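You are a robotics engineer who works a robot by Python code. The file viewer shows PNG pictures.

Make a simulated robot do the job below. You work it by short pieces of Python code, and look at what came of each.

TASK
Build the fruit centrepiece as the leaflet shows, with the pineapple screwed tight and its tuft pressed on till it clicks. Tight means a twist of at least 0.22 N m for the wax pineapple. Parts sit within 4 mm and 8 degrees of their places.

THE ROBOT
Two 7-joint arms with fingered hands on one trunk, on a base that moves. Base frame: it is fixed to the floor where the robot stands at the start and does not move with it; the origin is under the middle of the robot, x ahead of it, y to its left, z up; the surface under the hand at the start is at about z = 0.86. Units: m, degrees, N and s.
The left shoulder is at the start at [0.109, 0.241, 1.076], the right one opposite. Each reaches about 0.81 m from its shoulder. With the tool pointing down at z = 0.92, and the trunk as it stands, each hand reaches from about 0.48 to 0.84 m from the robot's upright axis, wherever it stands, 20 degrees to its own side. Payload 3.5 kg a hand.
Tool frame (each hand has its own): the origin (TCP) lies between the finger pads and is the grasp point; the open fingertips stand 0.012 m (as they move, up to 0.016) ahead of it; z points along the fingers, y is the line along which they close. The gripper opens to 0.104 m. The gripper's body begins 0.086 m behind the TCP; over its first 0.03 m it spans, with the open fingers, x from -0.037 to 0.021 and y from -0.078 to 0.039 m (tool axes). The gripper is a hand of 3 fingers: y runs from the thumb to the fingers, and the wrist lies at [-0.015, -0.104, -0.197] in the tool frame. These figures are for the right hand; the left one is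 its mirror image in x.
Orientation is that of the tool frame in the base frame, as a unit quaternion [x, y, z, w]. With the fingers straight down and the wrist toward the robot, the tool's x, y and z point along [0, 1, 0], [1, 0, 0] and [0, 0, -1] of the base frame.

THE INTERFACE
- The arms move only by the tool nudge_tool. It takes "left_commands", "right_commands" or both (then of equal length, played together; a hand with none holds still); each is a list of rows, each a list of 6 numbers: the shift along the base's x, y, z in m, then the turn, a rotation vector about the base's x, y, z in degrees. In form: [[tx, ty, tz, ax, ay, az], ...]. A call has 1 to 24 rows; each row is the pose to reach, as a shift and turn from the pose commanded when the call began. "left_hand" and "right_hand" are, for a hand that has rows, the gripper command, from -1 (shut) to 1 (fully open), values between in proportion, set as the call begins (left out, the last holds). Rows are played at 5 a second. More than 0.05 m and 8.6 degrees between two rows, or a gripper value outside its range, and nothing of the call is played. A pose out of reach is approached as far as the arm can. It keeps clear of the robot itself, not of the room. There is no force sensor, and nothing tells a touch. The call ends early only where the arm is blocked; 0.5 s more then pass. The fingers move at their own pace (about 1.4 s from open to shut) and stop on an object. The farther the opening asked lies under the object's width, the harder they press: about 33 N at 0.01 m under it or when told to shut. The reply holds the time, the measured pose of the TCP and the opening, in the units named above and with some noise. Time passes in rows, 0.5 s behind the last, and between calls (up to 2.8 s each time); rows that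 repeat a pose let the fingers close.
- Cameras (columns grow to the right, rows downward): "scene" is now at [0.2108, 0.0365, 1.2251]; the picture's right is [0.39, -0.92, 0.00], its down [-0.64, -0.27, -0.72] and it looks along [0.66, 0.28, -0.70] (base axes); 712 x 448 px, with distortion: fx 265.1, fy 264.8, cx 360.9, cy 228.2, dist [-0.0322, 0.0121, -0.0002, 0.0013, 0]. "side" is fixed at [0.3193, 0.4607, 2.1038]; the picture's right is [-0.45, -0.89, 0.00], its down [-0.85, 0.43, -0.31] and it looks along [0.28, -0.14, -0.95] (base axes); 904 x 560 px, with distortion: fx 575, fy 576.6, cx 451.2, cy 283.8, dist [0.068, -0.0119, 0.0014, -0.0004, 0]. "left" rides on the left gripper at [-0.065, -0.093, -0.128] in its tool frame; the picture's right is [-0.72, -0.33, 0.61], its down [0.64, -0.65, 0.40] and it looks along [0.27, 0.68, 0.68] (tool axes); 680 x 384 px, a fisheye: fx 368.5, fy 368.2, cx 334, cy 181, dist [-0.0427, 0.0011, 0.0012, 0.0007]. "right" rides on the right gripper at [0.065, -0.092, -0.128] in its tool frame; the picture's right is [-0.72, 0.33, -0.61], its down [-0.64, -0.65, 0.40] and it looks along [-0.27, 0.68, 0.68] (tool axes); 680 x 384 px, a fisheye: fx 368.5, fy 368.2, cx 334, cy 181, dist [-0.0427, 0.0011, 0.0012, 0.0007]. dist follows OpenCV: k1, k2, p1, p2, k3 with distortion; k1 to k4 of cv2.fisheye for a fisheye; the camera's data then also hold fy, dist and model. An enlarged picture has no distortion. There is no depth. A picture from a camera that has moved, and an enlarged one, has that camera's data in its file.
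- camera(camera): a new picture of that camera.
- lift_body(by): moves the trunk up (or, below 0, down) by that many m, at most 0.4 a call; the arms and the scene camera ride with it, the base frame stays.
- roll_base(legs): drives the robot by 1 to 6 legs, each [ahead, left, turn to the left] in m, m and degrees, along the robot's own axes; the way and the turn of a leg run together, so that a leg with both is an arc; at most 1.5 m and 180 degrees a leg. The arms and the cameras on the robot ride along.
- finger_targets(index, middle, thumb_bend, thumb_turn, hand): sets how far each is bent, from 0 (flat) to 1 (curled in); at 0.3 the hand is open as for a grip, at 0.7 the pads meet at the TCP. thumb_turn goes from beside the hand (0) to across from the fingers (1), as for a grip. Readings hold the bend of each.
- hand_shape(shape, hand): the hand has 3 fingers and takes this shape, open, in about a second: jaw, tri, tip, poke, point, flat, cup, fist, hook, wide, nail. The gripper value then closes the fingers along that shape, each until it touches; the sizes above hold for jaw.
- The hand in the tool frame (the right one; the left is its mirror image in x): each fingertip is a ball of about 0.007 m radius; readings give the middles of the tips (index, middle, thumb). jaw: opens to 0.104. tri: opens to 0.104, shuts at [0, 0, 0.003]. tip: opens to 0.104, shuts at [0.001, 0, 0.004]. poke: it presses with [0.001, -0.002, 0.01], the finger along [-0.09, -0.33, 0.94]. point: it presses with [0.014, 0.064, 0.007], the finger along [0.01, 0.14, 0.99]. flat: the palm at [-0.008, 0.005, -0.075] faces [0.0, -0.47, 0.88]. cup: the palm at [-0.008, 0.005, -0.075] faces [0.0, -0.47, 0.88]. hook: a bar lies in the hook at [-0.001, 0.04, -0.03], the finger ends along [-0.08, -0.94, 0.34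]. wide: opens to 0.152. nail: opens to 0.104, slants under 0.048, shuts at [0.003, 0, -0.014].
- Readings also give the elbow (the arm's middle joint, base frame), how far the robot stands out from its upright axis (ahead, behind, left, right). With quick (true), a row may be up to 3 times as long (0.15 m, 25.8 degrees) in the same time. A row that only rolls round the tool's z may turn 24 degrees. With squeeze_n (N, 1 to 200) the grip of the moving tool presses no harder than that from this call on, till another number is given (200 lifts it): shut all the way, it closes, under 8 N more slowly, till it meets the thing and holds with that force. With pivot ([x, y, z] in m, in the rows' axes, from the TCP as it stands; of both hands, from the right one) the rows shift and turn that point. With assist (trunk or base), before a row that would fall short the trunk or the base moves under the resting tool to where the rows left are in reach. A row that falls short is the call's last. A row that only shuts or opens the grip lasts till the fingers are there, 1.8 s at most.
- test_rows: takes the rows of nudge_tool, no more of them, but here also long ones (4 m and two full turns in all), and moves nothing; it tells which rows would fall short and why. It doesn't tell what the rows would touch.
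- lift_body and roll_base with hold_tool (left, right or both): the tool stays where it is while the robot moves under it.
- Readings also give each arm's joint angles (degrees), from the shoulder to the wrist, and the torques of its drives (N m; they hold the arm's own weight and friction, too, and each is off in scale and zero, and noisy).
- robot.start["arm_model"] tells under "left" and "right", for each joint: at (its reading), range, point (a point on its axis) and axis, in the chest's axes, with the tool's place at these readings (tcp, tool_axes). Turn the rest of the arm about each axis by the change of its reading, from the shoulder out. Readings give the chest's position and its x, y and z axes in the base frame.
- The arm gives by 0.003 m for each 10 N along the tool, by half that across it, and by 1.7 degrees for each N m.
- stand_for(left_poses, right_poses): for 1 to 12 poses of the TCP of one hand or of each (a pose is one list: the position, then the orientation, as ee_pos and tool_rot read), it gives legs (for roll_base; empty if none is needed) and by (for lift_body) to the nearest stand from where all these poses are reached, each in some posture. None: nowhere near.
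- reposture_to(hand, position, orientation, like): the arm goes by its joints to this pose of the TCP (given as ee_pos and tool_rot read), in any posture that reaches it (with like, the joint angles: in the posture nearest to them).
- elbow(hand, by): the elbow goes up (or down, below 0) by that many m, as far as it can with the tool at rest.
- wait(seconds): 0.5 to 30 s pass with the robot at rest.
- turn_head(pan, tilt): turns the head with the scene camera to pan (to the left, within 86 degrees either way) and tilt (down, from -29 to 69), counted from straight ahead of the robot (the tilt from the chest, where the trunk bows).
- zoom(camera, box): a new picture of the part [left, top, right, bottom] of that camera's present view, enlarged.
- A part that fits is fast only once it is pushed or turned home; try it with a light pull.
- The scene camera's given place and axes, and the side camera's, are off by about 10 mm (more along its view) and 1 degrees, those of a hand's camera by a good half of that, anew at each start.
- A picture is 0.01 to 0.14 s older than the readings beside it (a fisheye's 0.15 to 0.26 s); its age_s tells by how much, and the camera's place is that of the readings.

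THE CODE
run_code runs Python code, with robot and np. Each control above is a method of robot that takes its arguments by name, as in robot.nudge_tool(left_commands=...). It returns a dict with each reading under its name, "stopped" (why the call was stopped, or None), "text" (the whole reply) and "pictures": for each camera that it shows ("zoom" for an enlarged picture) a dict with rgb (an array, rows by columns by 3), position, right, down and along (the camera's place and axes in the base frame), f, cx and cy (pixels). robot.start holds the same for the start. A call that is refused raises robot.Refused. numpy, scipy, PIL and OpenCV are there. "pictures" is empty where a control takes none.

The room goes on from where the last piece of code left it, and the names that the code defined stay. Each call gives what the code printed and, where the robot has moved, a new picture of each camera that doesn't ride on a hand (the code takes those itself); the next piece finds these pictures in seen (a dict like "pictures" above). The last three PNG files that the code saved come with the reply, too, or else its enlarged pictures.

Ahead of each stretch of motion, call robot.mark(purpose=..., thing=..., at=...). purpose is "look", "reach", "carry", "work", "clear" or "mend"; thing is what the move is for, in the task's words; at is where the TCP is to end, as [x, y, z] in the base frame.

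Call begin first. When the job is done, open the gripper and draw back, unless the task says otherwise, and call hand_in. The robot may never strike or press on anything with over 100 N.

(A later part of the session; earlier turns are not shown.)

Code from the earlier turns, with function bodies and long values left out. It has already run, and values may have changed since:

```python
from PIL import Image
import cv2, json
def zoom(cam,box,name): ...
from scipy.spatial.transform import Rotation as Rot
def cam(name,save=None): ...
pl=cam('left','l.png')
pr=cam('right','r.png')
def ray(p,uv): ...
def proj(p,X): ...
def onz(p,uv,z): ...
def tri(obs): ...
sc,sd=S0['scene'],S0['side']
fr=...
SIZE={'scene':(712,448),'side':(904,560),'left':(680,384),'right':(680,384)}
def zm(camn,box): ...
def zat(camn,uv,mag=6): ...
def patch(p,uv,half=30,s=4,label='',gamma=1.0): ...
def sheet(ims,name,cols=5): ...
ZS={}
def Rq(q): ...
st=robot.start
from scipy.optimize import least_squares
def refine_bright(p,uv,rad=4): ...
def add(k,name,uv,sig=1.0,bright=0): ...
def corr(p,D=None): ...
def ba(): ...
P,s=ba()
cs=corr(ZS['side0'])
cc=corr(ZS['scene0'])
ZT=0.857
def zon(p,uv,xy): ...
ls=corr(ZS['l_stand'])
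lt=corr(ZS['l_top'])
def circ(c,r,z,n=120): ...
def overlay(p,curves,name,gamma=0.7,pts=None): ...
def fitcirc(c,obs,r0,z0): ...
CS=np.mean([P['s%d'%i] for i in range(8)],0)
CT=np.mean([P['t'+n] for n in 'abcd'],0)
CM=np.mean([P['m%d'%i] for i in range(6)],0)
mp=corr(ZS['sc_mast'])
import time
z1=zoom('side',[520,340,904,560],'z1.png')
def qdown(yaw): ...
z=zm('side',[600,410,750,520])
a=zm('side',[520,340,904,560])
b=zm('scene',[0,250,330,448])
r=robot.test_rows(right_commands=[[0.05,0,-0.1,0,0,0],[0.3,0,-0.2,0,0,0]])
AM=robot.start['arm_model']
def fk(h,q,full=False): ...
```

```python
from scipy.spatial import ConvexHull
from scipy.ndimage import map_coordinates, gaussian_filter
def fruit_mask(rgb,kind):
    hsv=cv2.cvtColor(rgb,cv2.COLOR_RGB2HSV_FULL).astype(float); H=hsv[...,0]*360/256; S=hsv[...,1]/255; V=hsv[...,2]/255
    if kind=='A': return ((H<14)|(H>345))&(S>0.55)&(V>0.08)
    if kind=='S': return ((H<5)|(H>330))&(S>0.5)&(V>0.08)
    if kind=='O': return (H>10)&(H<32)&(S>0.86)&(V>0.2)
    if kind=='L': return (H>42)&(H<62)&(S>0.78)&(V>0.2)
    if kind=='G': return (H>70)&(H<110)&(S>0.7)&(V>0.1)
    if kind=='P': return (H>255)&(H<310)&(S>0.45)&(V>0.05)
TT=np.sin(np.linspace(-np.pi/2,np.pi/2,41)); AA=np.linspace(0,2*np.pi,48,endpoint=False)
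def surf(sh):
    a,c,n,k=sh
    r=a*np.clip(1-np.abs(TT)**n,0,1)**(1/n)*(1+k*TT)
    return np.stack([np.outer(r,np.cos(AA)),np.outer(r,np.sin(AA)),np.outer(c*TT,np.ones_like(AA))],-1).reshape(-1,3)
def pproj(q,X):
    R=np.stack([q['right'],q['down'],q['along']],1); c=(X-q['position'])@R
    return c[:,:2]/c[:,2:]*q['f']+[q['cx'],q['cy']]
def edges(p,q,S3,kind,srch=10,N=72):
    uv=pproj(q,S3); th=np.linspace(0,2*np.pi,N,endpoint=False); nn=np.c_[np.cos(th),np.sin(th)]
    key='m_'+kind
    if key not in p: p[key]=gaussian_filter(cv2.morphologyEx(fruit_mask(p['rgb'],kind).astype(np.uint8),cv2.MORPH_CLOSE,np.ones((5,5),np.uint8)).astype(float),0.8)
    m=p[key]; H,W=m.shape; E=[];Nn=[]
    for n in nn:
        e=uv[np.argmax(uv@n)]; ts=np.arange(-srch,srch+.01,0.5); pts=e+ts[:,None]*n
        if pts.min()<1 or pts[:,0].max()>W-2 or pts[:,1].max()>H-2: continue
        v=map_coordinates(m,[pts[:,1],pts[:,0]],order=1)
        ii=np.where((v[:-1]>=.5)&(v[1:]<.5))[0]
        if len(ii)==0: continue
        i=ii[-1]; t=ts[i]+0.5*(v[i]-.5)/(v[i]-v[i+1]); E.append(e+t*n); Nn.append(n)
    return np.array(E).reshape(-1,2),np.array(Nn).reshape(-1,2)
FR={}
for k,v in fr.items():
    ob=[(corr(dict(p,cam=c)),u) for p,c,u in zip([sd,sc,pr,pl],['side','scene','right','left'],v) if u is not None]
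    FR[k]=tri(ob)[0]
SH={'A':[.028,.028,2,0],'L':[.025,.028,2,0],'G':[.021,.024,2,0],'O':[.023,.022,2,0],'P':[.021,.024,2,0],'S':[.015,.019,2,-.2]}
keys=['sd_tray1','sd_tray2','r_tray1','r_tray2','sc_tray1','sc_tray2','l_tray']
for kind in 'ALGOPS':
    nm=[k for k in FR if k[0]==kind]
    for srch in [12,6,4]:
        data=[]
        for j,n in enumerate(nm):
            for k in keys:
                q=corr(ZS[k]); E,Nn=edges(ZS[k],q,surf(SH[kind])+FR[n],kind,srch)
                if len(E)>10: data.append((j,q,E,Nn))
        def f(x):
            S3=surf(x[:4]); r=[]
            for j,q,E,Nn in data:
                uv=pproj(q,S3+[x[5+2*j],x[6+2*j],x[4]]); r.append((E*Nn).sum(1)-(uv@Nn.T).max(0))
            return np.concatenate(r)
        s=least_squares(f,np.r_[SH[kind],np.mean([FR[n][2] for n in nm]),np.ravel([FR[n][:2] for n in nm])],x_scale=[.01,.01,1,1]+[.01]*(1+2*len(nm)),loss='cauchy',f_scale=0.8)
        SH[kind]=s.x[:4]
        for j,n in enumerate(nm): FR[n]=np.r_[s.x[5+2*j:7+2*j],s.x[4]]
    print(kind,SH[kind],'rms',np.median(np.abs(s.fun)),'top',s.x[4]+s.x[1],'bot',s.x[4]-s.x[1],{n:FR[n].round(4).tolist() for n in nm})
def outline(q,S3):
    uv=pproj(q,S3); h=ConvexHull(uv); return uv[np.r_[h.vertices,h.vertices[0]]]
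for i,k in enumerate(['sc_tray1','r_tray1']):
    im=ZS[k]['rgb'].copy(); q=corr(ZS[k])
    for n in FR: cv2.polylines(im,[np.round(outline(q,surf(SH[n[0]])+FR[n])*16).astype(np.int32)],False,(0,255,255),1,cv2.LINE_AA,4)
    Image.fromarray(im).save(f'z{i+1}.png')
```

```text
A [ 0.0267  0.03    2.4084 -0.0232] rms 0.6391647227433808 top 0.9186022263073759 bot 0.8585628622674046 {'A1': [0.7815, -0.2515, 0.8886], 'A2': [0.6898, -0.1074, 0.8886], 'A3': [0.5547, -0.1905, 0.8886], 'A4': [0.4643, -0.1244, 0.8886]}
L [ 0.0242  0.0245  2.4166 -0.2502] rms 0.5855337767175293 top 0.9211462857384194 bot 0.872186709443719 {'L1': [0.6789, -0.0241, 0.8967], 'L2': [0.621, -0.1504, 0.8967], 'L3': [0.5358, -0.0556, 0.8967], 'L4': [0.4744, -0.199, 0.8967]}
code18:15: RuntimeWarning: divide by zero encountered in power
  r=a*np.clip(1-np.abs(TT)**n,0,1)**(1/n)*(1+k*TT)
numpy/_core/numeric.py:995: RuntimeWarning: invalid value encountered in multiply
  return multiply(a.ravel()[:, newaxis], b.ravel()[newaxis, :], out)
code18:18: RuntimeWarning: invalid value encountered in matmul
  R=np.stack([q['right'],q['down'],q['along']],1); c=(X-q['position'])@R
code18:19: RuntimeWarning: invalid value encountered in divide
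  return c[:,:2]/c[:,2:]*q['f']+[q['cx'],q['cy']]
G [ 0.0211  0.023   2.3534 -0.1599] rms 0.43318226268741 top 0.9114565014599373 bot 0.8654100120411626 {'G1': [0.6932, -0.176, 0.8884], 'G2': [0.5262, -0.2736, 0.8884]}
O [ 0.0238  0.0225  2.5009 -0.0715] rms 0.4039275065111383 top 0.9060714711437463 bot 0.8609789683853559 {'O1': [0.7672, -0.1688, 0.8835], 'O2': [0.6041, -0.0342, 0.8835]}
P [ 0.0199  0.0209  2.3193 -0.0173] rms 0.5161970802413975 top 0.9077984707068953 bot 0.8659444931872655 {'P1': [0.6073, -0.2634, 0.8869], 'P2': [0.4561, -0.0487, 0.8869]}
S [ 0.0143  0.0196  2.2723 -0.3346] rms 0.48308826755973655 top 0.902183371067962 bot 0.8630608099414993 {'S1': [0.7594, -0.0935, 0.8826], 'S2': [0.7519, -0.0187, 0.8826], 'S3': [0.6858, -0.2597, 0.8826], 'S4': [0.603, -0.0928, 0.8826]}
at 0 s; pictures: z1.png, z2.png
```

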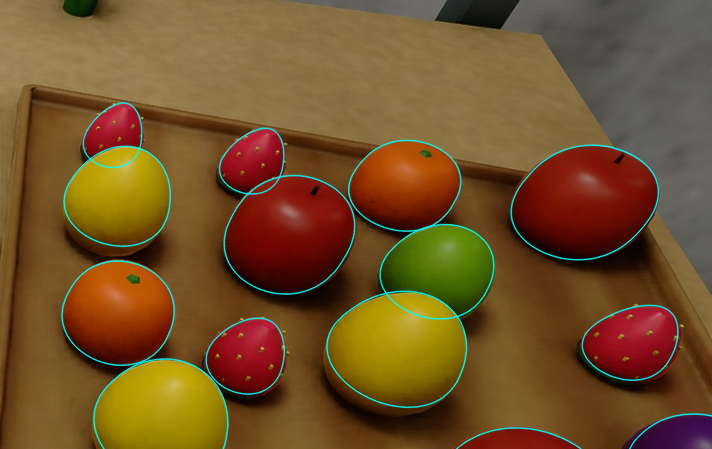

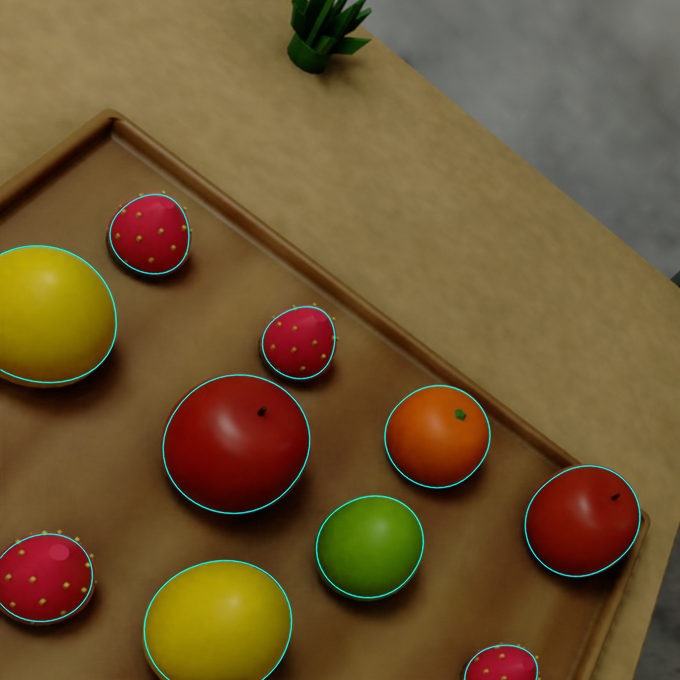

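```python
def Rx(a): 
    c,s=np.cos(a),np.sin(a); return np.array([[1,0,0],[0,c,-s],[0,s,c]])
def Ry(a):
    c,s=np.cos(a),np.sin(a); return np.array([[c,0,s],[0,1,0],[-s,0,c]])
def Rz(a):
    c,s=np.cos(a),np.sin(a); return np.array([[c,-s,0],[s,c,0],[0,0,1]])
rad=np.radians
RD=np.array([[0,1,0],[1,0,0],[0,0,-1.]])
def Rtool(yaw,roll=0,pitch=0):
    # yaw: heading of tool y (thumb->fingers); roll about tool y; pitch about tool x
    return Rz(rad(yaw))@RD@Ry(rad(roll))@Rx(rad(pitch))
MY=np.diag([1,-1,1.]); MX=np.diag([-1,1,1.])
RT0=np.array([[0,.7986,-.6019],[1,0,0],[0,-.6019,-.7986]]); 
SHO=np.array([.02,.2405,0]); UA=np.array([.0287,0,-.3016]); FA=np.array([-.0287,0,-.2784]); WT=np.array([.015,-.1045,-.1973])
LIM=np.array(AM['left']['range'])
PSI=rad(np.arange(-180,180,6.))
def ik(h,p,R,chest,psi=PSI):
    pc,Rc=chest; p=Rc.T@(np.array(p)-pc); R=Rc.T@R
    if h=='right': p=MY@p; R=MY@R@MX
    W=p+R@WT; d=W-SHO; L=np.linalg.norm(d); a=np.linalg.norm(UA); b=np.linalg.norm(FA)
    if L>a+b-1e-4 or L<0.2: return None
    q4=np.arccos((L*L-a*a-b*b)/(2*a*b))+np.arctan2(.0287,.3016)+np.arctan2(.0287,.2784)
    v=UA+Ry(-q4)@FA; e1=v/np.linalg.norm(v); e2=UA-(UA@e1)*e1; e2/=np.linalg.norm(e2); B0=np.stack([e1,e2,np.cross(e1,e2)],1)
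    n=d/L; dn=np.array([0,0,-1.])+n[2]*n; dn/=np.linalg.norm(dn); sdv=np.cross(n,dn)
    E2=np.outer(np.cos(psi),dn)+np.outer(np.sin(psi),sdv)
    B=np.stack([np.tile(n,(len(psi),1)),E2,np.cross(n,E2)],2); Rs=B@B0.T
    q2=np.arcsin(-Rs[:,1,2]); q1=-np.arctan2(Rs[:,0,2],Rs[:,2,2]); q3=np.arctan2(Rs[:,1,0],Rs[:,1,1])
    Rw=np.transpose(Rs@Ry(-q4),(0,2,1))@(R@RT0.T)
    th=np.arccos(np.clip(Rw[:,2,2],-1,1)); q5=np.arctan2(Rw[:,1,2],Rw[:,0,2]); q7=np.arctan2(Rw[:,2,1],-Rw[:,2,0])
    Q=np.degrees(np.stack([q1,q2,q3,np.full_like(q1,q4),q5,-th,q7],1))
    Q[:,0]=(Q[:,0]+120)%360-120
    E=SHO+Rs@UA; S=SHO
    if h=='right': E=E@MY; W=MY@W; S=MY@S
    return Q,E@Rc.T+pc,Rc@W+pc,Rc@S+pc
def margin(Q): return np.minimum(Q-LIM[:,0],LIM[:,1]-Q).min(1)
ch0=(np.array(st['chest position']),np.array(st['chest axes']).T)
for h in ['left','right']:
    Q,E,W,S=ik(h,st[h+'_ee_pos'],Rq(st[h+'_tool_rot']),ch0,rad(np.arange(-180,180,.5))); i=np.argmin(np.linalg.norm(E-st[h+'_elbow'],axis=1)); print(h,i*.5-180,Q[i],E[i],st[h+'_joint angles'])
def hand_spheres(h,w):
    S=np.array([[.006,w+.007,.003,.0075],[-.011,w+.007,.004,.0075],[.008,w+.012,-.02,.009],[-.014,w+.012,-.02,.009],[.008,.5*w+.03,-.045,.011],[-.016,.5*w+.03,-.045,.011],
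      [-.006,.03,-.075,.024],[-.008,.01,-.095,.028],[-.01,-.02,-.115,.033],[0,-w-.008,.003,.009],[0,-w-.011,-.022,.011],[0,-.5*w-.025,-.045,.013],[0,-.2*w-.03,-.07,.021],[0,-.035,-.09,.02],
      [-.015,-.06,-.138,.043],[-.015,-.104,-.197,.06],[.072,-.105,-.14,.027],[.035,-.09,-.14,.02]])
    if h=='left': S[:,0]*=-1
    return S
def d_cyl(X,c,r,z0,z1):
    dr=np.linalg.norm(X[:,:2]-c[:2],axis=1)-r; dz=np.maximum(X[:,2]-z1,z0-X[:,2])
    return np.minimum(np.maximum(dr,dz),0)+np.hypot(np.maximum(dr,0),np.maximum(dz,0))
def d_quad(X,o,u,v):
    lu,lv=np.linalg.norm(u),np.linalg.norm(v); a=np.clip((X-o)@u/lu**2,0,1); b=np.clip((X-o)@v/lv**2,0,1)
    return np.linalg.norm(X-o-np.outer(a,u)-np.outer(b,v),axis=1)
LFO=P['lfR']; LFU=P['lfL']-P['lfR']; LFN=np.array([LFU[1],-LFU[0],0])/np.linalg.norm(LFU)
def d_leaf(X): return np.minimum(d_quad(X,LFO,LFU,-.148*LFN+[0,0,-.267]),d_quad(X,LFO-.02*LFN+[0,0,-.03],LFU,.09*LFN+[0,0,-.237]))-.003
def d_fruit(X,c,kind):
    a,cc={'A':(.0268,.027),'L':(.0243,.028),'G':(.0212,.024),'O':(.0238,.022),'P':(.02,.0225),'S':(.0155,.018)}[kind]
    Y=(X-c)/[a,a,cc]; k=np.linalg.norm(Y,axis=1); return np.linalg.norm(X-c,axis=1)*(1-1/k)
HH={'A':.026,'L':.027,'G':.023,'O':.021,'P':.022,'S':.014}
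ANG0=-149.15
def place(tier,i):
    if tier==0: r,a,z=.1022,ANG0+45*i,.911
    if tier==1: r,a,z=.0662,ANG0+30+60*i,.9855
    if tier==2: r,a,z=.0382,ANG0+45+90*i,1.045
    return np.array([CS[0]+r*np.cos(rad(a)),CS[1]+r*np.sin(rad(a)),z]),a
print('mast corners',onz(corr(ZS['sd_mast']),[(297,235),(364,136),(426,174),(356,272)],1.082))
```

```text
left 65.5 [ 136.0078   48.1701  -60.924   104.3199   92.9357 -115.1905   55.8481] [0.2879 0.4493 1.2029] [136.0, 48.5, -60.9, 104.6, 92.9, -115.2, 55.8]
right 64.5 [ 118.9961   36.0885  -51.6619   97.8197   73.7887 -115.8123   51.8671] [ 0.3522 -0.3992  1.1578] [119.7, 36.8, -52.7, 98.3, 74.8, -115.2, 52.4]
mast corners [[0.7067 0.4547 1.082 ]
 [0.715  0.4418 1.082 ]
 [0.7069 0.4369 1.082 ]
 [0.6989 0.45   1.082 ]]
at 0 s; pictures: none, as the robot has not moved
```

```python
LOW=['A','L']*4; MID=['P','G','O']*2
RA={'A':.0268,'L':.0243,'G':.0212,'O':.0238,'P':.02,'S':.0155}
def d_stand(X,tier,skip=None,kinds=None):
    d=np.minimum(d_cyl(X,CS,.009,.9,1.095),d_cyl(X,CS,.03,.9,.977)); d=np.minimum(d,d_cyl(X,CS,.135,.86,.911))
    if tier>=1: d=np.minimum(d,np.minimum(d_cyl(X,CS,.092,.977,.9855),d_cyl(X,CS,.0245,.98,1.037)))
    if tier>=2: d=np.minimum(d,np.minimum(d_cyl(X,CS,.056,1.037,1.045),d_cyl(X,CS,.015,1.04,1.085)))
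    ks=[LOW,MID,['S']*4][tier]
    for i,k in enumerate(ks):
        if i==skip or (kinds is not None and k not in kinds): continue
        d=np.minimum(d,d_fruit(X,place(tier,i)[0]+[0,0,HH[k]],k))
    return d
def hand_clear(h,p,R,w,fn):
    S=hand_spheres(h,w); X=p+S[:,:3]@R.T; return (fn(X)-S[:,3]).min()
TGT=[(0,i,LOW[i]) for i in range(8)]+[(1,i,MID[i]) for i in range(6)]+[(2,i,'S') for i in range(4)]
YAWS=np.arange(-180,180,10)
OKO={}
for h in ['left','right']:
  for t,i,k in TGT:
    p=place(t,i)[0]+[0,0,HH[k]]; kinds={'A':'A','L':'AL','G':'G','O':'GOP','P':'GOP','S':'S'}[k]
    L=[]
    for y in YAWS:
        for ro in [0,-25,25]:
            c=hand_clear(h,p,Rtool(y,ro),RA[k]+.004,lambda X:np.minimum(d_stand(X,t,i,kinds),d_leaf(X)-.02))
            L.append((y,ro,c))
    OKO[h,t,i]=(p,np.array(L))
    if h=='right':
        A=np.array(L); A=A[A[:,1]==0]; print(t,i,k,round(place(t,i)[1]),' '.join('%d:%d'%(y,c*1000) for y,_,c in A if c>0.001))
```

```text
0 0 A -149 -100:2 -90:14 -80:14 -70:14 -60:14 -50:14 -40:11 -30:1 30:9 40:10 50:12 60:14 70:14 80:14 90:14 100:14 110:14 120:14 130:14 140:14 150:14 160:12 170:2
0 1 L -104 -180:6 -170:6 -160:7 -150:7 -50:7 -40:6 -30:6 -20:8 -10:7 0:6 10:8 20:6 30:5 40:7 50:11 60:15 70:15 80:15 90:15 100:15 110:12 120:8 130:6 140:7 150:7 160:5 170:6
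0 2 A -59 -180:14 -170:14 -160:14 -150:14 -140:14 -130:14 -120:14 -110:12 -100:2 -10:2 0:14 10:14 20:14 30:14 40:14 50:14 60:14 70:14 80:14 90:14 100:14 110:14 120:14 130:14 140:13 150:14 160:14 170:14
0 3 L -14 -180:15 -170:15 -160:12 -150:8 -140:6 -130:7 -120:7 -110:5 -100:6 -90:6 -80:6 -70:7 -60:7 40:7 50:6 60:6 70:8 80:7 90:6 100:8 110:6 120:5 130:7 140:11 150:15 160:15 170:15
0 4 A 31 -180:14 -170:14 -160:14 -150:14 -140:14 -130:13 -120:14 -110:14 -100:14 -90:14 -80:14 -70:14 -60:14 -50:14 -40:14 -30:14 -20:12 -10:2 80:2 90:14 100:14 110:14 120:14 130:14 140:14 150:14 160:14 170:14
0 5 L 76 -180:6 -170:8 -160:6 -150:5 -140:7 -130:11 -120:15 -110:15 -100:15 -90:15 -80:15 -70:12 -60:8 -50:6 -40:7 -30:7 -20:5 -10:6 0:6 10:6 20:7 30:7 130:7 140:6 150:6 160:8 170:7
0 6 A 121 -180:14 -170:14 -160:14 -150:14 -140:14 -130:14 -120:14 -110:14 -100:14 -90:14 -80:14 -70:14 -60:14 -50:14 -40:13 -30:14 -20:14 -10:14 0:14 10:14 20:14 30:14 40:14 50:14 60:14 70:12 80:2 170:2
0 7 L 166 -140:7 -130:6 -120:6 -110:8 -100:7 -90:6 -80:8 -70:6 -60:5 -50:7 -40:5 30:3 40:5 50:7 60:7 70:5 80:6 90:6 100:6 110:7 120:7
1 0 P -119 -180:4 -170:4 -160:7 -150:4 -90:4 -80:5 -70:2 -60:1 -50:2 -40:4 -30:7 -20:4 -10:4 0:5 10:4 20:2 110:3 120:4 130:3 140:2 150:3 160:5 170:5
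1 1 G -59 -180:9 -170:11 -160:11 -150:11 -140:11 -130:11 -120:11 -110:11 -100:9 -90:4 -30:3 -20:8 -10:11 0:11 10:11 20:11 30:11 40:11 50:11 60:11 70:10 80:4 170:3
1 2 O 1 -120:1 -80:4 -70:2 -60:1 -50:2 -40:5 -30:2 30:1 40:5 50:1 70:1 80:4 90:6 100:3 110:2 120:3 130:2
1 3 P 61 -180:5 -170:4 -160:2 -70:3 -60:4 -50:3 -40:2 -30:3 -20:5 -10:5 0:4 10:4 20:7 30:4 90:4 100:5 110:2 120:1 130:2 140:4 150:7 160:4 170:4
1 4 G 121 -180:11 -170:11 -160:11 -150:11 -140:11 -130:11 -120:11 -110:10 -100:4 -10:3 0:9 10:11 20:11 30:11 40:11 50:11 60:11 70:11 80:9 90:4 150:3 160:8 170:11
1 5 O 181 -150:1 -140:5 -130:1 -110:1 -100:4 -90:6 -80:3 -70:2 -60:3 -50:2 60:1 100:4 110:2 120:1 130:2 140:5 150:2
2 0 S -104 -180:2 -170:2 -160:2 -150:1 -50:2 -40:2 -30:2 -20:2 -10:2 0:2 10:2 20:1 140:1 150:2 160:2 170:2
2 1 S -14 -130:1 -120:2 -110:2 -100:2 -90:2 -80:2 -70:2 -60:1 40:2 50:2 60:2 70:2 80:2 90:2 100:2 110:1
2 2 S 76 -180:2 -170:2 -160:1 -40:1 -30:2 -20:2 -10:2 0:2 10:2 20:2 30:1 130:2 140:2 150:2 160:2 170:2
2 3 S 166 -140:2 -130:2 -120:2 -110:2 -100:2 -90:2 -80:2 -70:1 50:1 60:2 70:2 80:2 90:2 100:2 110:2 120:1
at 0 s; pictures: none, as the robot has not moved
```

```python
PS2=rad(np.array([35,50,65,80.]))
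def arm_clear(E,W,S):
    ts=np.linspace(0,1,6)[:,None]
    X=np.r_[S+(E-S)*ts,E+(W-E)*ts]
    return min((d_leaf(X)-.055).min(),(d_cyl(X,CS,.01,.9,1.1)-.055).min())
def score(h,p,R,chest):
    r=ik(h,p,R,chest,PS2)
    if r is None: return -9
    Q,E,W,S=r; m=margin(Q); L=np.linalg.norm(W-S)
    sc_=np.minimum(m/15,(0.58-L)/0.03); i=np.argsort(-sc_)[1]
    if sc_[i]<0: return sc_[i]
    return min(sc_[i],arm_clear(E[i],W,S)/.03)
def best_for(h,key,chest,cmin):
    p,L=OKO[key]; L=L[(L[:,1]==0)&(L[:,2]>cmin)]
    s=[score(h,p,Rtool(y),chest) for y in L[:,0]]; i=np.argmax(s); return s[i],L[i,0]
def evalstand(h,x,y,hd,z,verbose=False):
    chest=(np.array([x,y,z]),Rz(rad(hd))); out={}
    for t,i,k in [TGT[j] for j in [4,3,5,0,7,1,2,6,8,9,10,11,12,13,14,15,16,17]]:
        out[t,i]=best_for(h,(h,t,i),chest,[.0045,.003,.0015][t])
        if out[t,i][0]<0 and not verbose: return -1,out
    for n in ['A1','P2','G2','S2','L4']:
        s=[score(h,FR[n],Rtool(yy),chest) for yy in range(-90,91,30)]; out[n]=(max(s),-90+30*int(np.argmax(s)))
    return min(v[0] for v in out.values()),out
t0=time.time(); res=[]
for h,hds in [('right',[20,40,60,75]),('left',[-20,-40,-60])]:
  for hd in hds:
    for y in [.1,.2,.3,.4]:
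      for dd in [.2,.15]:
        for z in [1.23,1.33]:
            x=.305-.147*y-dd; s,o=evalstand(h,x,y,hd,z)
            if s>0: res.append((round(s,2),h,round(x,3),y,dd,hd,z))
res.sort(reverse=True); print(time.time()-t0); [print(r) for r in res[:40]];
```

```text
10.09989047050476
(np.float64(0.21), 'right', 0.076, 0.2, 0.2, 75, 1.33)
(np.float64(0.15), 'right', 0.126, 0.2, 0.15, 75, 1.33)
at 0 s; pictures: none, as the robot has not moved
```

```python
for a in [('right',.126,.2,60,1.28),('right',.126,.2,40,1.28),('right',.11,.3,40,1.28),('right',.11,.3,60,1.33),('right',.1,.35,20,1.28),('left',.14,.1,-40,1.28),('left',.126,.2,-60,1.28),('left',.126,.2,-20,1.28)]:
    s,o=evalstand(*a,verbose=True); print(a,' '.join('%s:%.1f@%d'%(''.join(map(str,k)),v[0],v[1]) for k,v in o.items()))
```

```text
('right', 0.126, 0.2, 60, 1.28) 04:0.3@90 03:0.9@90 05:0.5@-10 00:0.8@150 07:0.6@110 01:1.1@160 02:1.2@120 06:0.7@-20 10:1.5@130 11:1.5@80 12:1.6@80 13:1.4@10 14:1.5@90 15:1.6@140 20:1.1@150 21:2.2@110 22:1.7@30 23:2.1@120 A1:1.9@-60 P2:0.3@90 G2:1.2@30 S2:2.1@-30 L4:0.7@60
('right', 0.126, 0.2, 40, 1.28) 04:-9.0@-180 03:0.5@50 05:-9.0@-180 00:1.2@80 07:0.2@90 01:1.8@70 02:1.2@40 06:-0.4@70 10:1.7@110 11:1.7@70 12:0.7@40 13:0.8@20 14:1.0@50 15:1.3@100 20:1.6@20 21:1.9@50 22:1.8@30 23:1.9@90 A1:2.8@-30 P2:1.0@90 G2:1.6@0 S2:3.0@30 L4:1.3@30
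('right', 0.11, 0.3, 40, 1.28) 04:-9.0@-180 03:0.3@70 05:0.0@-20 00:0.3@160 07:-0.0@120 01:0.7@150 02:0.5@110 06:0.1@-30 10:1.1@130 11:0.8@80 12:0.9@40 13:1.2@-20 14:1.0@90 15:1.3@140 20:1.0@10 21:1.9@90 22:1.4@10 23:1.8@120 A1:0.6@-60 P2:0.9@30 G2:1.7@-90 S2:2.9@0 L4:1.6@0
('right', 0.11, 0.3, 60, 1.33) 04:0.8@90 03:1.2@90 05:1.6@-10 00:1.1@150 07:0.8@110 01:1.7@100 02:1.9@80 06:1.2@0 10:1.9@130 11:1.5@80 12:2.5@90 13:2.3@100 14:2.0@90 15:2.0@140 20:1.4@20 21:2.8@100 22:2.1@30 23:2.6@110 A1:-9.0@-90 P2:0.8@60 G2:1.6@-90 S2:1.4@0 L4:1.3@30
('right', 0.1, 0.35, 20, 1.28) 04:-9.0@-180 03:-9.0@-180 05:-9.0@-180 00:-0.0@150 07:-0.3@-70 01:-0.0@120 02:-0.4@70 06:-0.6@-10 10:0.3@120 11:0.6@80 12:0.4@40 13:0.4@0 14:0.4@90 15:-0.0@-60 20:0.8@-20 21:0.9@60 22:1.3@0 23:1.2@80 A1:-9.0@-90 P2:1.9@30 G2:2.7@-60 S2:2.1@0 L4:2.1@-60
('left', 0.14, 0.1, -40, 1.28) 04:0.3@-60 03:0.3@100 05:0.1@-70 00:-0.1@70 07:-0.0@-100 01:-0.2@-160 02:0.1@-140 06:0.3@-90 10:-0.4@-150 11:0.8@-100 12:1.1@-80 13:0.1@-60 14:0.2@70 15:0.2@-100 20:0.0@10 21:0.6@-90 22:0.2@30 23:-0.0@50 A1:-9.0@-90 P2:-0.1@0 G2:0.1@0 S2:0.1@30 L4:0.3@30
('left', 0.126, 0.2, -60, 1.28) 04:0.7@-80 03:0.7@-90 05:0.5@-100 00:-0.1@60 07:0.1@-130 01:-0.0@-160 02:0.5@40 06:0.3@-70 10:0.0@-80 11:0.3@-90 12:0.8@-90 13:-0.5@90 14:-0.3@-110 15:-0.3@-140 20:-0.6@-150 21:0.3@-90 22:-0.0@-40 23:0.1@-90 A1:-9.0@-90 P2:-0.2@0 G2:-0.9@-90 S2:0.5@30 L4:0.2@30
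('left', 0.126, 0.2, -20, 1.28) 04:0.2@-20 03:0.2@80 05:2.2@-30 00:0.7@-90 07:1.7@-80 01:0.2@-60 02:0.4@90 06:2.6@-70 10:1.4@-80 11:1.0@-30 12:1.3@-40 13:2.3@-40 14:1.9@-20 15:1.8@-60 20:2.2@-50 21:1.9@-60 22:2.8@-40 23:2.1@-80 A1:-9.0@-90 P2:-0.5@30 G2:-9.0@-90 S2:-9.0@-90 L4:-9.0@-90
at 0 s; pictures: none, as the robot has not moved
```

```python
robot.mark(purpose='reach',thing='red apple',at=[0.7815,-0.2515,0.889])
r=robot.lift_body(by=0.22); print(r['text']); LAST=r
```

```text
t: 3.3
left_ee_pos: [0.4525, 0.2427, 1.4182]
left_tool_rot: [0.708, 0.707, -0.001, -0.001]
left_grip_width: 0.1038
left_shape: jaw
left_bend: [0.3, 0.3, 0.3, 0.97]
left_fingertips: [[-0.0061, 0.0581, 0.0031], [0.0113, 0.0594, 0.004], [-0.0004, -0.0583, 0.0018]]
left_joint angles: [116.2, 41.5, -55.3, 93.4, 79.8, -115.3, 46.3]
left_joint torques: [15.3, -2.19, 5.25, -1.64, -0.29, 0.47, 0.12]
left_elbow: [0.2599, 0.4214, 1.4041]
right_ee_pos: [0.5314, -0.2021, 1.3776]
right_tool_rot: [0.707, 0.707, -0.001, -0.001]
right_grip_width: 0.1036
right_shape: jaw
right_bend: [0.3, 0.3, 0.3, 0.97]
right_fingertips: [[0.0063, 0.0579, 0.0037], [-0.0107, 0.0592, 0.0045], [0.0007, -0.0588, 0.0022]]
right_joint angles: [102.3, 27.0, -44.5, 82.9, 58.3, -115.1, 38.5]
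right_joint torques: [15.57, -1.05, 3.32, -0.19, -0.35, 0.64, 0.03]
right_elbow: [0.3151, -0.3592, 1.361]
trunk travel left (down, up): [-0.395, 0.359]
robot x, y, heading: [-0.0003, -0.0042, 0.2]
stands out: [0.607, 0.24, 0.5, 0.437]
chest position: [0.0225, -0.0008, 1.3019]
chest axes: [[0.9979, 0.0, -0.0643], [0.0, 1.0, 0.0], [0.0643, 0.0, 0.9979]]
head pan, tilt: [23.1, 44.1]
at 3 s; pictures: scene, side
```

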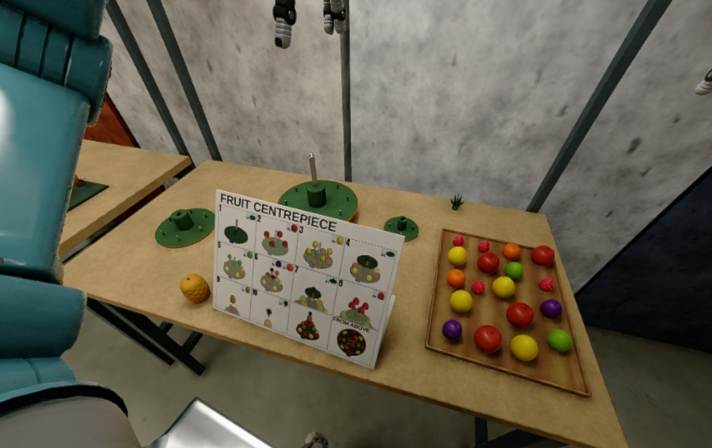

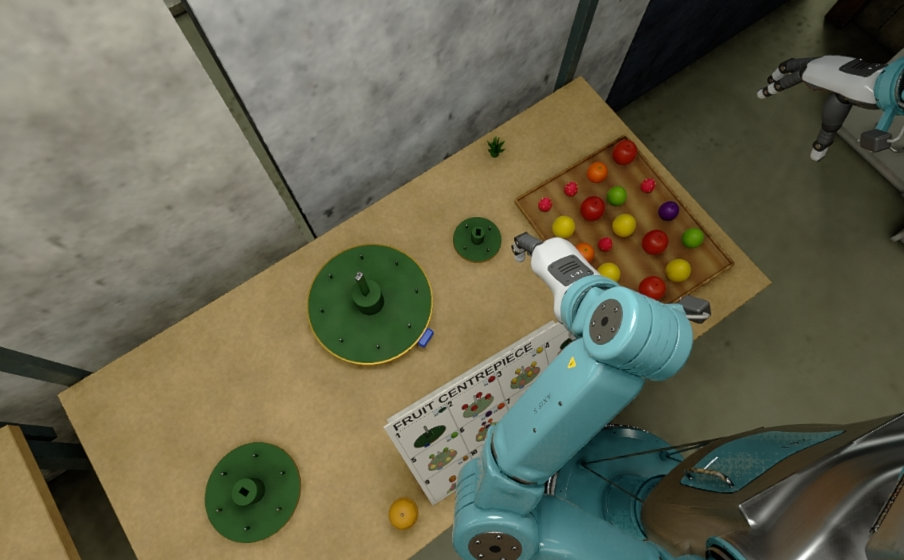

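```python
z=zm('side',[560,400,860,560]); ZS['sd_body']=z
ch=(np.array(LAST['chest position']),np.array(LAST['chest axes']).T)
Image.fromarray((255*(z['rgb']/255.)**0.55).astype(np.uint8)).save('z1.png')
overlay(z,[circ([0,0],.1,.86),circ([0,0],.1,.95),circ([0,0],.1,.6),circ([0,0],.24,.25)],'z2.png',0.55)
z=zm('scene',[130,380,400,448]); Image.fromarray((255*(z['rgb']/255.)**0.55).astype(np.uint8)).save('z3.png'); ZS['sc_body']=z
```

```text
at 3 s; pictures: z1.png, z2.png, z3.png
```

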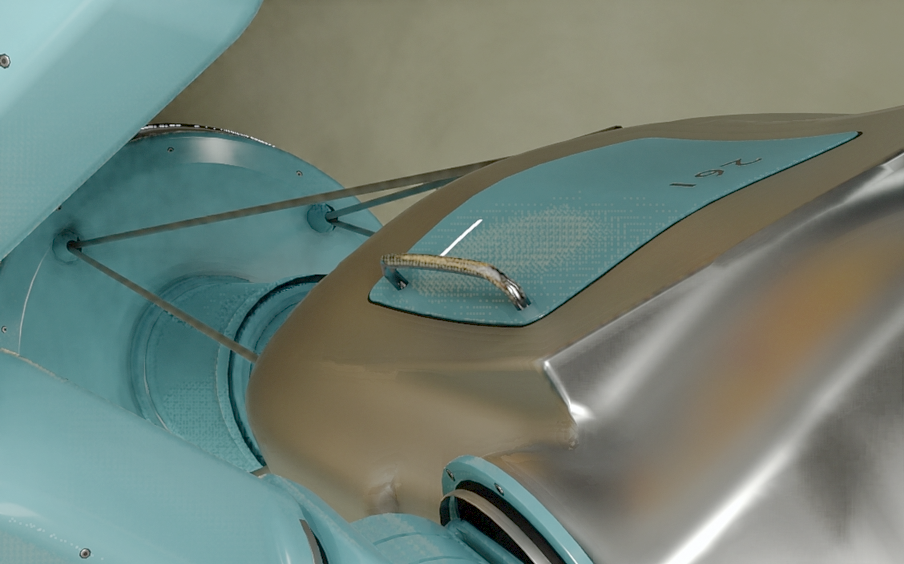

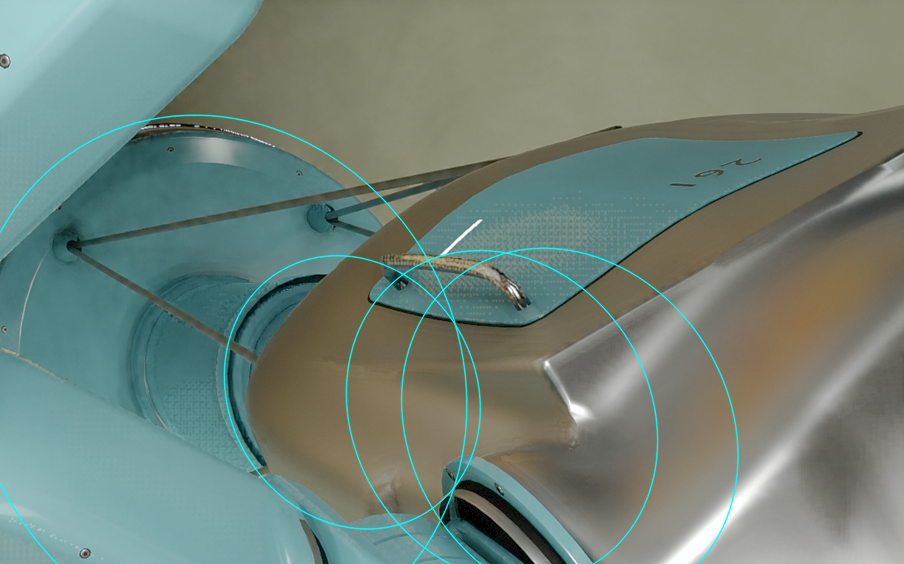

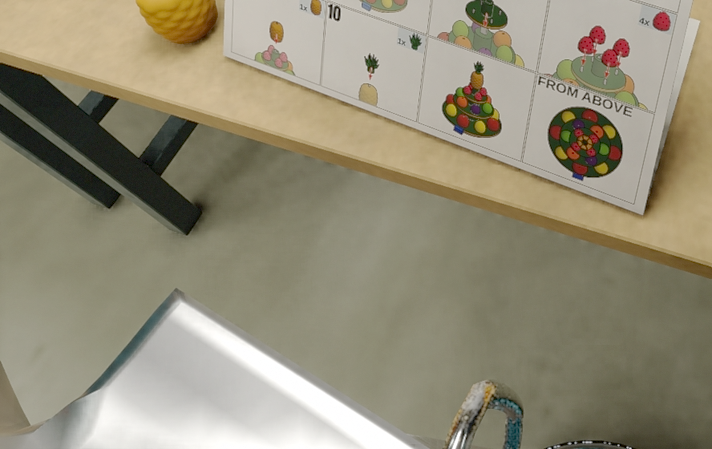

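```python
q=corr(ZS['sd_body'])
for nm,u in dict(strutTop=(620,127),foot1=(68,246),foot2=(322,217),sil1=(248,410),sil2=(300,305),sil3=(420,195),sil4=(265,465),strut3=(262,470),corner=(545,362),handle=(385,260),plateLL=(370,298),plateUL=(525,324),plateUR=(860,133),plateLR=(640,140)).items():
    print(nm,[ (z,onz(q,u,z)[:2].round(3).tolist()) for z in ([.2,.25,.3] if 'foot' in nm else [.6,.7,.8,.86,.95,1.05,1.15,1.29])])
print(tri([(q,(385,260)),(corr(ZS['sc_body']),(487,385))]),tri([(q,(545,362)),(corr(ZS['sc_body']),(177,292))]))
for poses in [[[1.0,0.4,0.94]+qdown(0)],[[1.1,0.3,0.94]+qdown(0)],[[1.2,0.3,0.94]+qdown(0)],[[1.15,0.3,1.2]+qdown(0)]]:
    print(poses[0][:3],robot.stand_for(right_poses=poses)['text'].replace('\n',' '))
```

```text
strutTop [(0.6, [0.069, -0.309]), (0.7, [0.086, -0.258]), (0.8, [0.103, -0.207]), (0.86, [0.113, -0.176]), (0.95, [0.128, -0.131]), (1.05, [0.144, -0.08]), (1.15, [0.161, -0.029]), (1.29, [0.184, 0.042])]
foot1 [(0.2, [0.158, 0.062]), (0.25, [0.163, 0.072]), (0.3, [0.167, 0.082])]
foot2 [(0.2, [0.066, -0.185]), (0.25, [0.073, -0.168]), (0.3, [0.08, -0.152])]
sil1 [(0.6, [0.023, 0.081]), (0.7, [0.043, 0.106]), (0.8, [0.063, 0.131]), (0.86, [0.075, 0.146]), (0.95, [0.092, 0.169]), (1.05, [0.112, 0.193]), (1.15, [0.132, 0.218]), (1.29, [0.159, 0.253])]
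sil2 [(0.6, [0.071, 0.002]), (0.7, [0.087, 0.032]), (0.8, [0.104, 0.063]), (0.86, [0.114, 0.081]), (0.95, [0.129, 0.108]), (1.05, [0.145, 0.138]), (1.15, [0.162, 0.168]), (1.29, [0.185, 0.211])]
sil3 [(0.6, [0.098, -0.131]), (0.7, [0.113, -0.092]), (0.8, [0.128, -0.053]), (0.86, [0.136, -0.029]), (0.95, [0.15, 0.006]), (1.05, [0.164, 0.045]), (1.15, [0.179, 0.084]), (1.29, [0.2, 0.138])]
sil4 [(0.6, [-0.016, 0.091]), (0.7, [0.006, 0.115]), (0.8, [0.029, 0.139]), (0.86, [0.042, 0.154]), (0.95, [0.062, 0.176]), (1.05, [0.084, 0.2]), (1.15, [0.107, 0.224]), (1.29, [0.138, 0.259])]
strut3 [(0.6, [-0.018, 0.095]), (0.7, [0.004, 0.119]), (0.8, [0.027, 0.143]), (0.86, [0.04, 0.157]), (0.95, [0.06, 0.179]), (1.05, [0.083, 0.203]), (1.15, [0.105, 0.227]), (1.29, [0.137, 0.261])]
corner [(0.6, [-0.052, -0.148]), (0.7, [-0.027, -0.108]), (0.8, [-0.003, -0.067]), (0.86, [0.012, -0.043]), (0.95, [0.034, -0.007]), (1.05, [0.059, 0.033]), (1.15, [0.084, 0.073]), (1.29, [0.118, 0.129])]
handle [(0.6, [0.069, -0.077]), (0.7, [0.086, -0.042]), (0.8, [0.102, -0.006]), (0.86, [0.112, 0.015]), (0.95, [0.127, 0.047]), (1.05, [0.144, 0.082]), (1.15, [0.161, 0.118]), (1.29, [0.184, 0.167])]
plateLL [(0.6, [0.05, -0.051]), (0.7, [0.068, -0.017]), (0.8, [0.086, 0.017]), (0.86, [0.097, 0.037]), (0.95, [0.113, 0.067]), (1.05, [0.131, 0.101]), (1.15, [0.149, 0.135]), (1.29, [0.174, 0.182])]
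plateUL [(0.6, [-0.022, -0.15]), (0.7, [0.001, -0.11]), (0.8, [0.024, -0.069]), (0.86, [0.037, -0.045]), (0.95, [0.058, -0.009]), (1.05, [0.08, 0.031]), (1.15, [0.103, 0.072]), (1.29, [0.135, 0.128])]
plateUR [(0.6, [-0.023, -0.483]), (0.7, [-0.0, -0.42]), (0.8, [0.022, -0.358]), (0.86, [0.036, -0.32]), (0.95, [0.057, -0.264]), (1.05, [0.079, -0.202]), (1.15, [0.102, -0.139]), (1.29, [0.134, -0.052])]
plateLR [(0.6, [0.054, -0.317]), (0.7, [0.071, -0.266]), (0.8, [0.089, -0.214]), (0.86, [0.099, -0.183]), (0.95, [0.115, -0.137]), (1.05, [0.133, -0.086]), (1.15, [0.151, -0.034]), (1.29, [0.175, 0.038])]
(array([0.1503, 0.1019, 1.1023]), array([0.0025, 0.0025])) (array([0.1217, 0.1342, 1.302 ]), array([0.0004, 0.0004]))
[1.0, 0.4, 0.94] legs: [[0.15, 0.3, 0.0], [0.0, 0.0, 60.0]] by: -0.1
[1.1, 0.3, 0.94] legs: None by: None
[1.2, 0.3, 0.94] legs: None by: None
[1.15, 0.3, 1.2] legs: None by: None
at 3 s; pictures: scene, side
```

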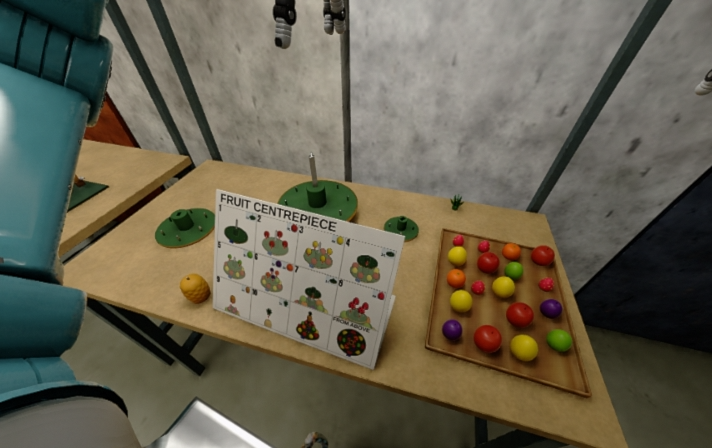

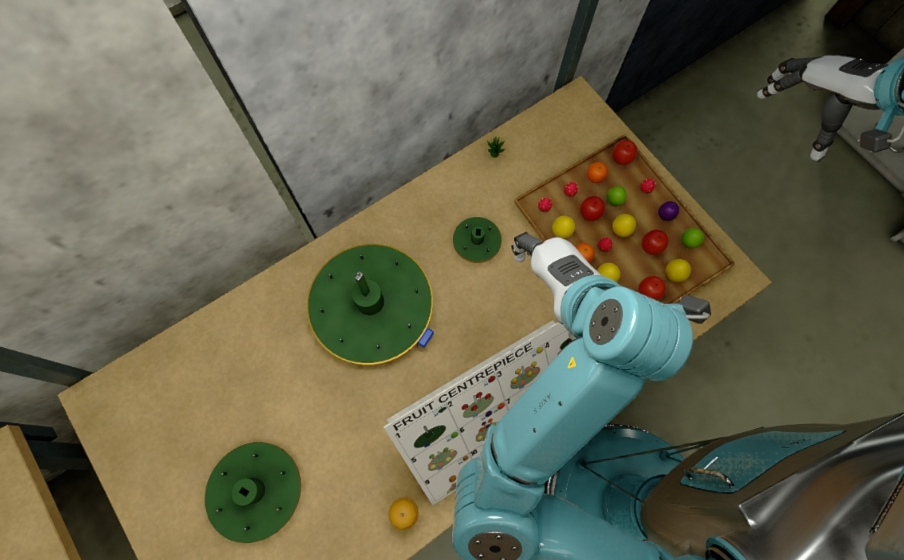

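```python
t0=time.time()
for ty,tz in [(0.0,.94),(0.3,.94),(0.55,.94),(0.8,.94),(0.3,1.2)]:
    for tx in [0.9,0.95,1.0,1.05]:
        r=robot.stand_for(right_poses=[[tx,ty,tz]+qdown(0)])
        legs=r.get('legs')
        print((tx,ty,tz),legs,r.get('by'), None if not legs else round((.3065-.147*legs[0][1]-legs[0][0])*.989,3))
print(time.time()-t0)
```

```text
(0.9, 0.0, 0.94) [[0.225, -0.075, 0.0], [0.0, 0.0, 30.0]] -0.1 0.092
(0.95, 0.0, 0.94) [[0.15, 0.0, 0.0], [0.0, 0.0, 60.0]] -0.1 0.155
(1.0, 0.0, 0.94) [[0.225, -0.075, 0.0], [0.0, 0.0, 90.0]] 0.0 0.092
(1.05, 0.0, 0.94) [[0.225, -0.075, 0.0], [0.0, 0.0, 90.0]] 0.0 0.092
(0.9, 0.3, 0.94) [[0.15, 0.15, 0.0], [0.0, 0.0, 60.0]] -0.1 0.133
(0.95, 0.3, 0.94) [[0.15, 0.3, 0.0], [0.0, 0.0, 60.0]] -0.1 0.111
(1.0, 0.3, 0.94) [[0.15, 0.3, 0.0], [0.0, 0.0, 60.0]] -0.1 0.111
(1.05, 0.3, 0.94) None None None
(0.9, 0.55, 0.94) [[0.15, 0.45, 0.0], [0.0, 0.0, 60.0]] 0.0 0.089
(0.95, 0.55, 0.94) [[0.15, 0.375, 0.0], [0.0, 0.0, 90.0]] -0.1 0.1
(1.0, 0.55, 0.94) [[0.15, 0.375, 0.0], [0.0, 0.0, 90.0]] -0.1 0.1
(1.05, 0.55, 0.94) None None None
(0.9, 0.8, 0.94) [[0.075, 0.675, 0.0], [0.0, 0.0, 90.0]] -0.1 0.131
(0.95, 0.8, 0.94) [[0.075, 0.675, 0.0], [0.0, 0.0, 90.0]] -0.1 0.131
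(1.0, 0.8, 0.94) None None None
(1.05, 0.8, 0.94) None None None
(0.9, 0.3, 1.2) [[0.15, 0.225, 0.0], [0.0, 0.0, 60.0]] 0.0 0.122
(0.95, 0.3, 1.2) [[0.15, 0.225, 0.0], [0.0, 0.0, 90.0]] 0.0 0.122
(1.0, 0.3, 1.2) [[0.15, 0.225, 0.0], [0.0, 0.0, 90.0]] 0.1 0.122
(1.05, 0.3, 1.2) None None None
7.400329828262329
at 3 s; pictures: scene, side
```

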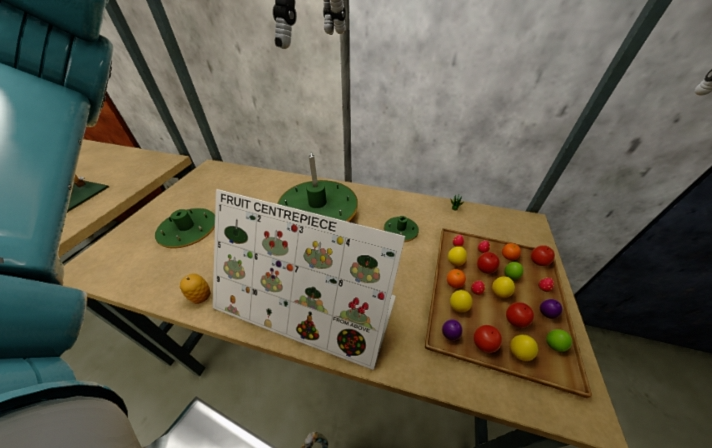

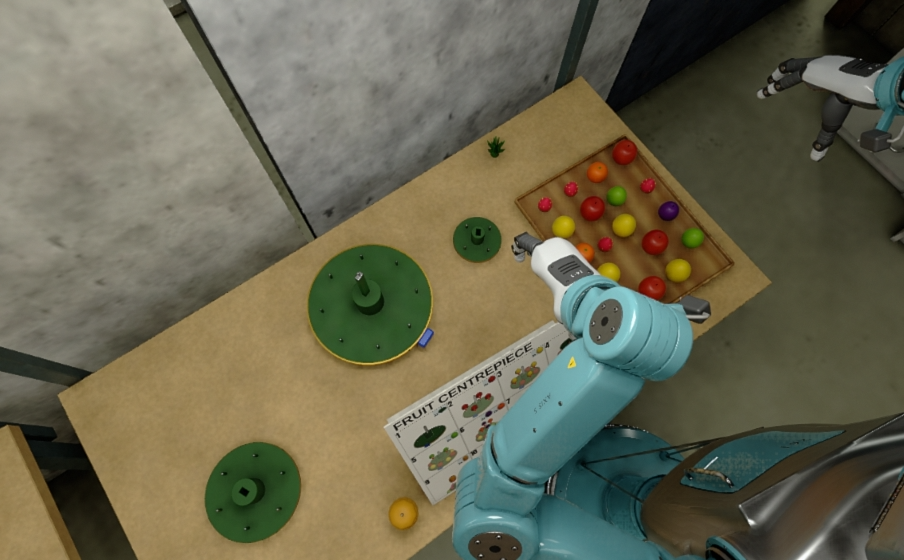

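```python
def chest_at(x,y,hd,z=1.302):
    t=rad(3.69)+(1.302-z)*rad(10.7)/.221; t=max(t,0)
    return (np.array([x,y,0])+Rz(rad(hd))@[.35*np.sin(t),0,z],Rz(rad(hd))@Ry(t))
def evalstand2(h,x,y,hd,z):
    chest=chest_at(x,y,hd,z); out={}
    for t,i,k in TGT[:8]+[TGT[j] for j in (10,11,13)]:
        out[t,i]=best_for(h,(h,t,i),chest,[.0045,.003,.0015][t])
    for n in ['A1','O1','S3','P1','G2','P2','A4','L3']:
        ys=list(range(-90,121,15)); s=[score(h,FR[n],Rtool(yy),chest) for yy in ys]; out[n]=(max(s),ys[int(np.argmax(s))])
    return out
for hd in [60,70,80]:
  for y in [.2,.25,.3]:
    x=.3065-.147*y-.183; o=evalstand2('right',x,y,hd,1.302)
    print(hd,y,' '.join('%s:%.1f@%d'%(''.join(map(str,k)),v[0],v[1]) for k,v in o.items()))
```

```text
60 0.2 00:1.1@150 01:1.3@150 02:1.2@90 03:1.1@80 04:0.2@-20 05:0.5@-10 06:0.9@60 07:0.9@110 12:1.7@40 13:1.7@10 15:1.9@140 A1:1.7@-45 O1:2.3@-60 S3:1.9@-90 P1:1.8@-90 G2:1.5@-90 P2:0.7@75 A4:0.9@60 L3:1.1@60
60 0.25 00:0.9@150 01:1.2@150 02:1.1@100 03:1.0@40 04:0.4@90 05:1.1@-20 06:0.7@60 07:0.6@110 12:2.0@90 13:1.9@90 15:1.7@140 A1:0.6@-45 O1:2.1@-45 S3:1.9@-75 P1:1.7@-90 G2:1.7@-90 P2:0.9@75 A4:1.0@45 L3:1.3@45
60 0.3 00:0.6@160 01:1.2@100 02:1.2@120 03:1.1@90 04:0.8@90 05:1.0@-30 06:0.6@-10 07:0.4@120 12:1.9@100 13:1.9@100 15:1.6@140 A1:-9.0@-90 O1:1.1@-30 S3:1.1@-60 P1:1.6@-90 G2:1.6@-90 P2:1.0@60 A4:1.2@30 L3:1.3@45
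70 0.2 00:1.1@150 01:1.9@110 02:1.9@90 03:1.2@50 04:0.8@90 05:1.3@-20 06:0.9@60 07:0.9@110 12:2.1@100 13:2.2@100 15:1.9@140 A1:1.2@-45 O1:1.8@-45 S3:1.7@-90 P1:1.6@-75 G2:1.3@15 P2:0.4@75 A4:0.6@75 L3:1.0@75
70 0.25 00:1.7@130 01:1.7@120 02:1.9@100 03:1.6@40 04:1.2@90 05:1.1@-20 06:0.8@0 07:0.6@110 12:2.1@100 13:2.0@100 15:1.7@140 A1:-0.1@-60 O1:1.3@-30 S3:1.5@-75 P1:1.5@-75 G2:1.6@-90 P2:0.6@75 A4:0.9@60 L3:1.0@45
70 0.3 00:1.3@130 01:1.5@130 02:1.4@120 03:1.1@100 04:1.0@90 05:1.0@-20 06:0.7@-10 07:0.4@120 12:2.6@90 13:1.9@100 15:1.6@140 A1:-9.0@-90 O1:0.3@-30 S3:0.2@-60 P1:1.3@-75 G2:1.4@-75 P2:0.8@60 A4:1.1@30 L3:1.2@45
80 0.2 00:1.6@140 01:1.7@140 02:1.5@130 03:1.3@70 04:1.2@90 05:1.3@-10 06:0.9@0 07:0.8@110 12:2.5@100 13:2.1@90 15:1.8@140 A1:0.3@-60 O1:1.4@-30 S3:1.4@-75 P1:1.5@-75 G2:1.0@0 P2:0.4@105 A4:0.4@75 L3:0.9@75
80 0.25 00:1.1@150 01:1.2@140 02:1.7@120 03:1.1@100 04:1.2@100 05:1.1@-10 06:0.8@0 07:0.3@110 12:1.8@90 13:1.5@10 15:1.3@140 A1:-9.0@-90 O1:0.4@-15 S3:0.6@-60 P1:1.3@-75 G2:1.4@-90 P2:0.4@75 A4:0.8@60 L3:0.9@60
80 0.3 00:1.0@150 01:0.9@140 02:1.3@120 03:1.1@100 04:1.1@100 05:1.0@-20 06:0.6@-10 07:0.0@120 12:1.9@100 13:1.7@90 15:0.3@140 A1:-9.0@-90 O1:-9.0@-90 S3:-9.0@-90 P1:0.4@-75 G2:1.1@-75 P2:0.6@60 A4:0.8@30 L3:1.1@45
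at 3 s; pictures: none, as the robot has not moved
```

```python
from scipy.spatial.transform import Slerp
STOP=[1]  # index of the present rest pose
for k in ZS: ZS[k].setdefault('stop',1 if k in('sd_body','sc_body') else 0)
def full(camn):
    p=robot.camera(camera=camn)['pictures'][camn]; p['cam']=camn; p['stop']=STOP[0]; return p
def inview(pf,X,m=4):
    q=corr(pf); X=np.array(X,float)
    d=X-q['position']
    if d@q['along']<0.25*np.linalg.norm(d): return None
    uv=proj(q,X); W,H=SIZE[pf['cam']]
    return uv if (m<uv[0]<W-m and m<uv[1]<H-m) else None
def zX(pf,X,half=None,size=None):
    uv=inview(pf,X)
    if uv is None: return None
    W,H=SIZE[pf['cam']]
    if size is not None:
        q=corr(pf); v=np.array(X)-q['position']; a=np.cross(v,q['down']); a/=np.linalg.norm(a); b=np.cross(v,a); b/=np.linalg.norm(b)
        U=proj(q,[X+size*(a*np.cos(t)+b*np.sin(t)) for t in np.arange(8)*np.pi/4]); box=[U[:,0].min(),U[:,1].min(),U[:,0].max(),U[:,1].max()]
    else:
        hw=half or W/12; hh=hw*(1 if pf['cam'] in('left','right') else H/W); box=[uv[0]-hw,uv[1]-hh,uv[0]+hw,uv[1]+hh]
    p=zm(pf['cam'],box); p['stop']=STOP[0]; return p
def pxmm(q,X): return q['f']/((np.array(X)-q['position'])@q['along'])*0.001
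def find_tip(p,X,srch=0.004,q=None):
    q=q or corr(p); uv=proj(q,X); k=pxmm(q,X); R=int(max(6,srch*1000*k)); H,W=p['rgb'].shape[:2]
    x,y=int(round(uv[0])),int(round(uv[1]))
    if not(R+3<x<W-R-3 and R+3<y<H-R-3): return None
    B=p['rgb'][...,2].astype(float); s=max(.8,.6*k); G=gaussian_filter(B,s)-gaussian_filter(B,3*s)
    w=G[y-R:y+R+1,x-R:x+R+1]; j,i=np.unravel_index(np.argmax(w),w.shape); u=np.array([x-R+i,y-R+j],float)
    if w.max()<12: return None
    r=int(max(3,round(2.2*k)))
    try: u=refine_bright(p,refine_bright(p,u,r),r)
    except Exception: return None
    return u
def find_calyx(p,X,srch=0.006):
    q=corr(p); uv=proj(q,X); k=pxmm(q,X); R=int(srch*1000*k+3*k); x,y=int(round(uv[0])),int(round(uv[1])); H,W=p['rgb'].shape[:2]
    if not(R<x<W-R and R<y<H-R): return None
    w=p['rgb'][y-R:y+R+1,x-R:x+R+1].astype(float); g=(w[...,1]>w[...,0]*1.05)&(w[...,1]>w[...,2]*1.3)
    if g.sum()<4*k*k or g.sum()>40*k*k: return None
    ys,xs=np.nonzero(g); return np.array([xs.mean()+x-R,ys.mean()+y-R])
def collect(camn,names,sig=0.7,srch=0.005,store=True):
    pf=full(camn); ims=[]; got=[]; last=[]
    for n in names:
        X=P[n]; p=None
        for pp in last:
            uv=proj(corr(pp),X); H,W=pp['rgb'].shape[:2]
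            if 50<uv[0]<W-50 and 50<uv[1]<H-50 and (X-pp['position'])@pp['along']>0: p=pp
        if p is None:
            p=zX(pf,X)
            if p is None: continue
            p['key']='%s_%d_%d'%(camn,STOP[0],len(ZS)); ZS[p['key']]=p; last.append(p)
        u=find_calyx(p,X) if n[0]=='O' else find_tip(p,X,srch)
        if u is None: continue
        d=(u-proj(corr(p),X))/pxmm(corr(p),X)
        ims.append(patch(p,u,20,3,'%s %s\n%.1f %.1f'%(camn[:2],n,*d),0.8)); got.append((p['key'],n,u,sig))
    return got,ims
SP=['s%d'%i for i in range(8)]; TP=['ta','tb','tc','td']; MP=['m%d'%i for i in range(6)]
G=[];IM=[]
for c in ['scene','right','left']:
    g,im=collect(c,SP+TP+MP+['pp','O1','O2']); G+=g; IM+=im
sheet(IM,'z1.png',10); print(len(G))
```

```text
44
at 3 s; pictures: z1.png
```

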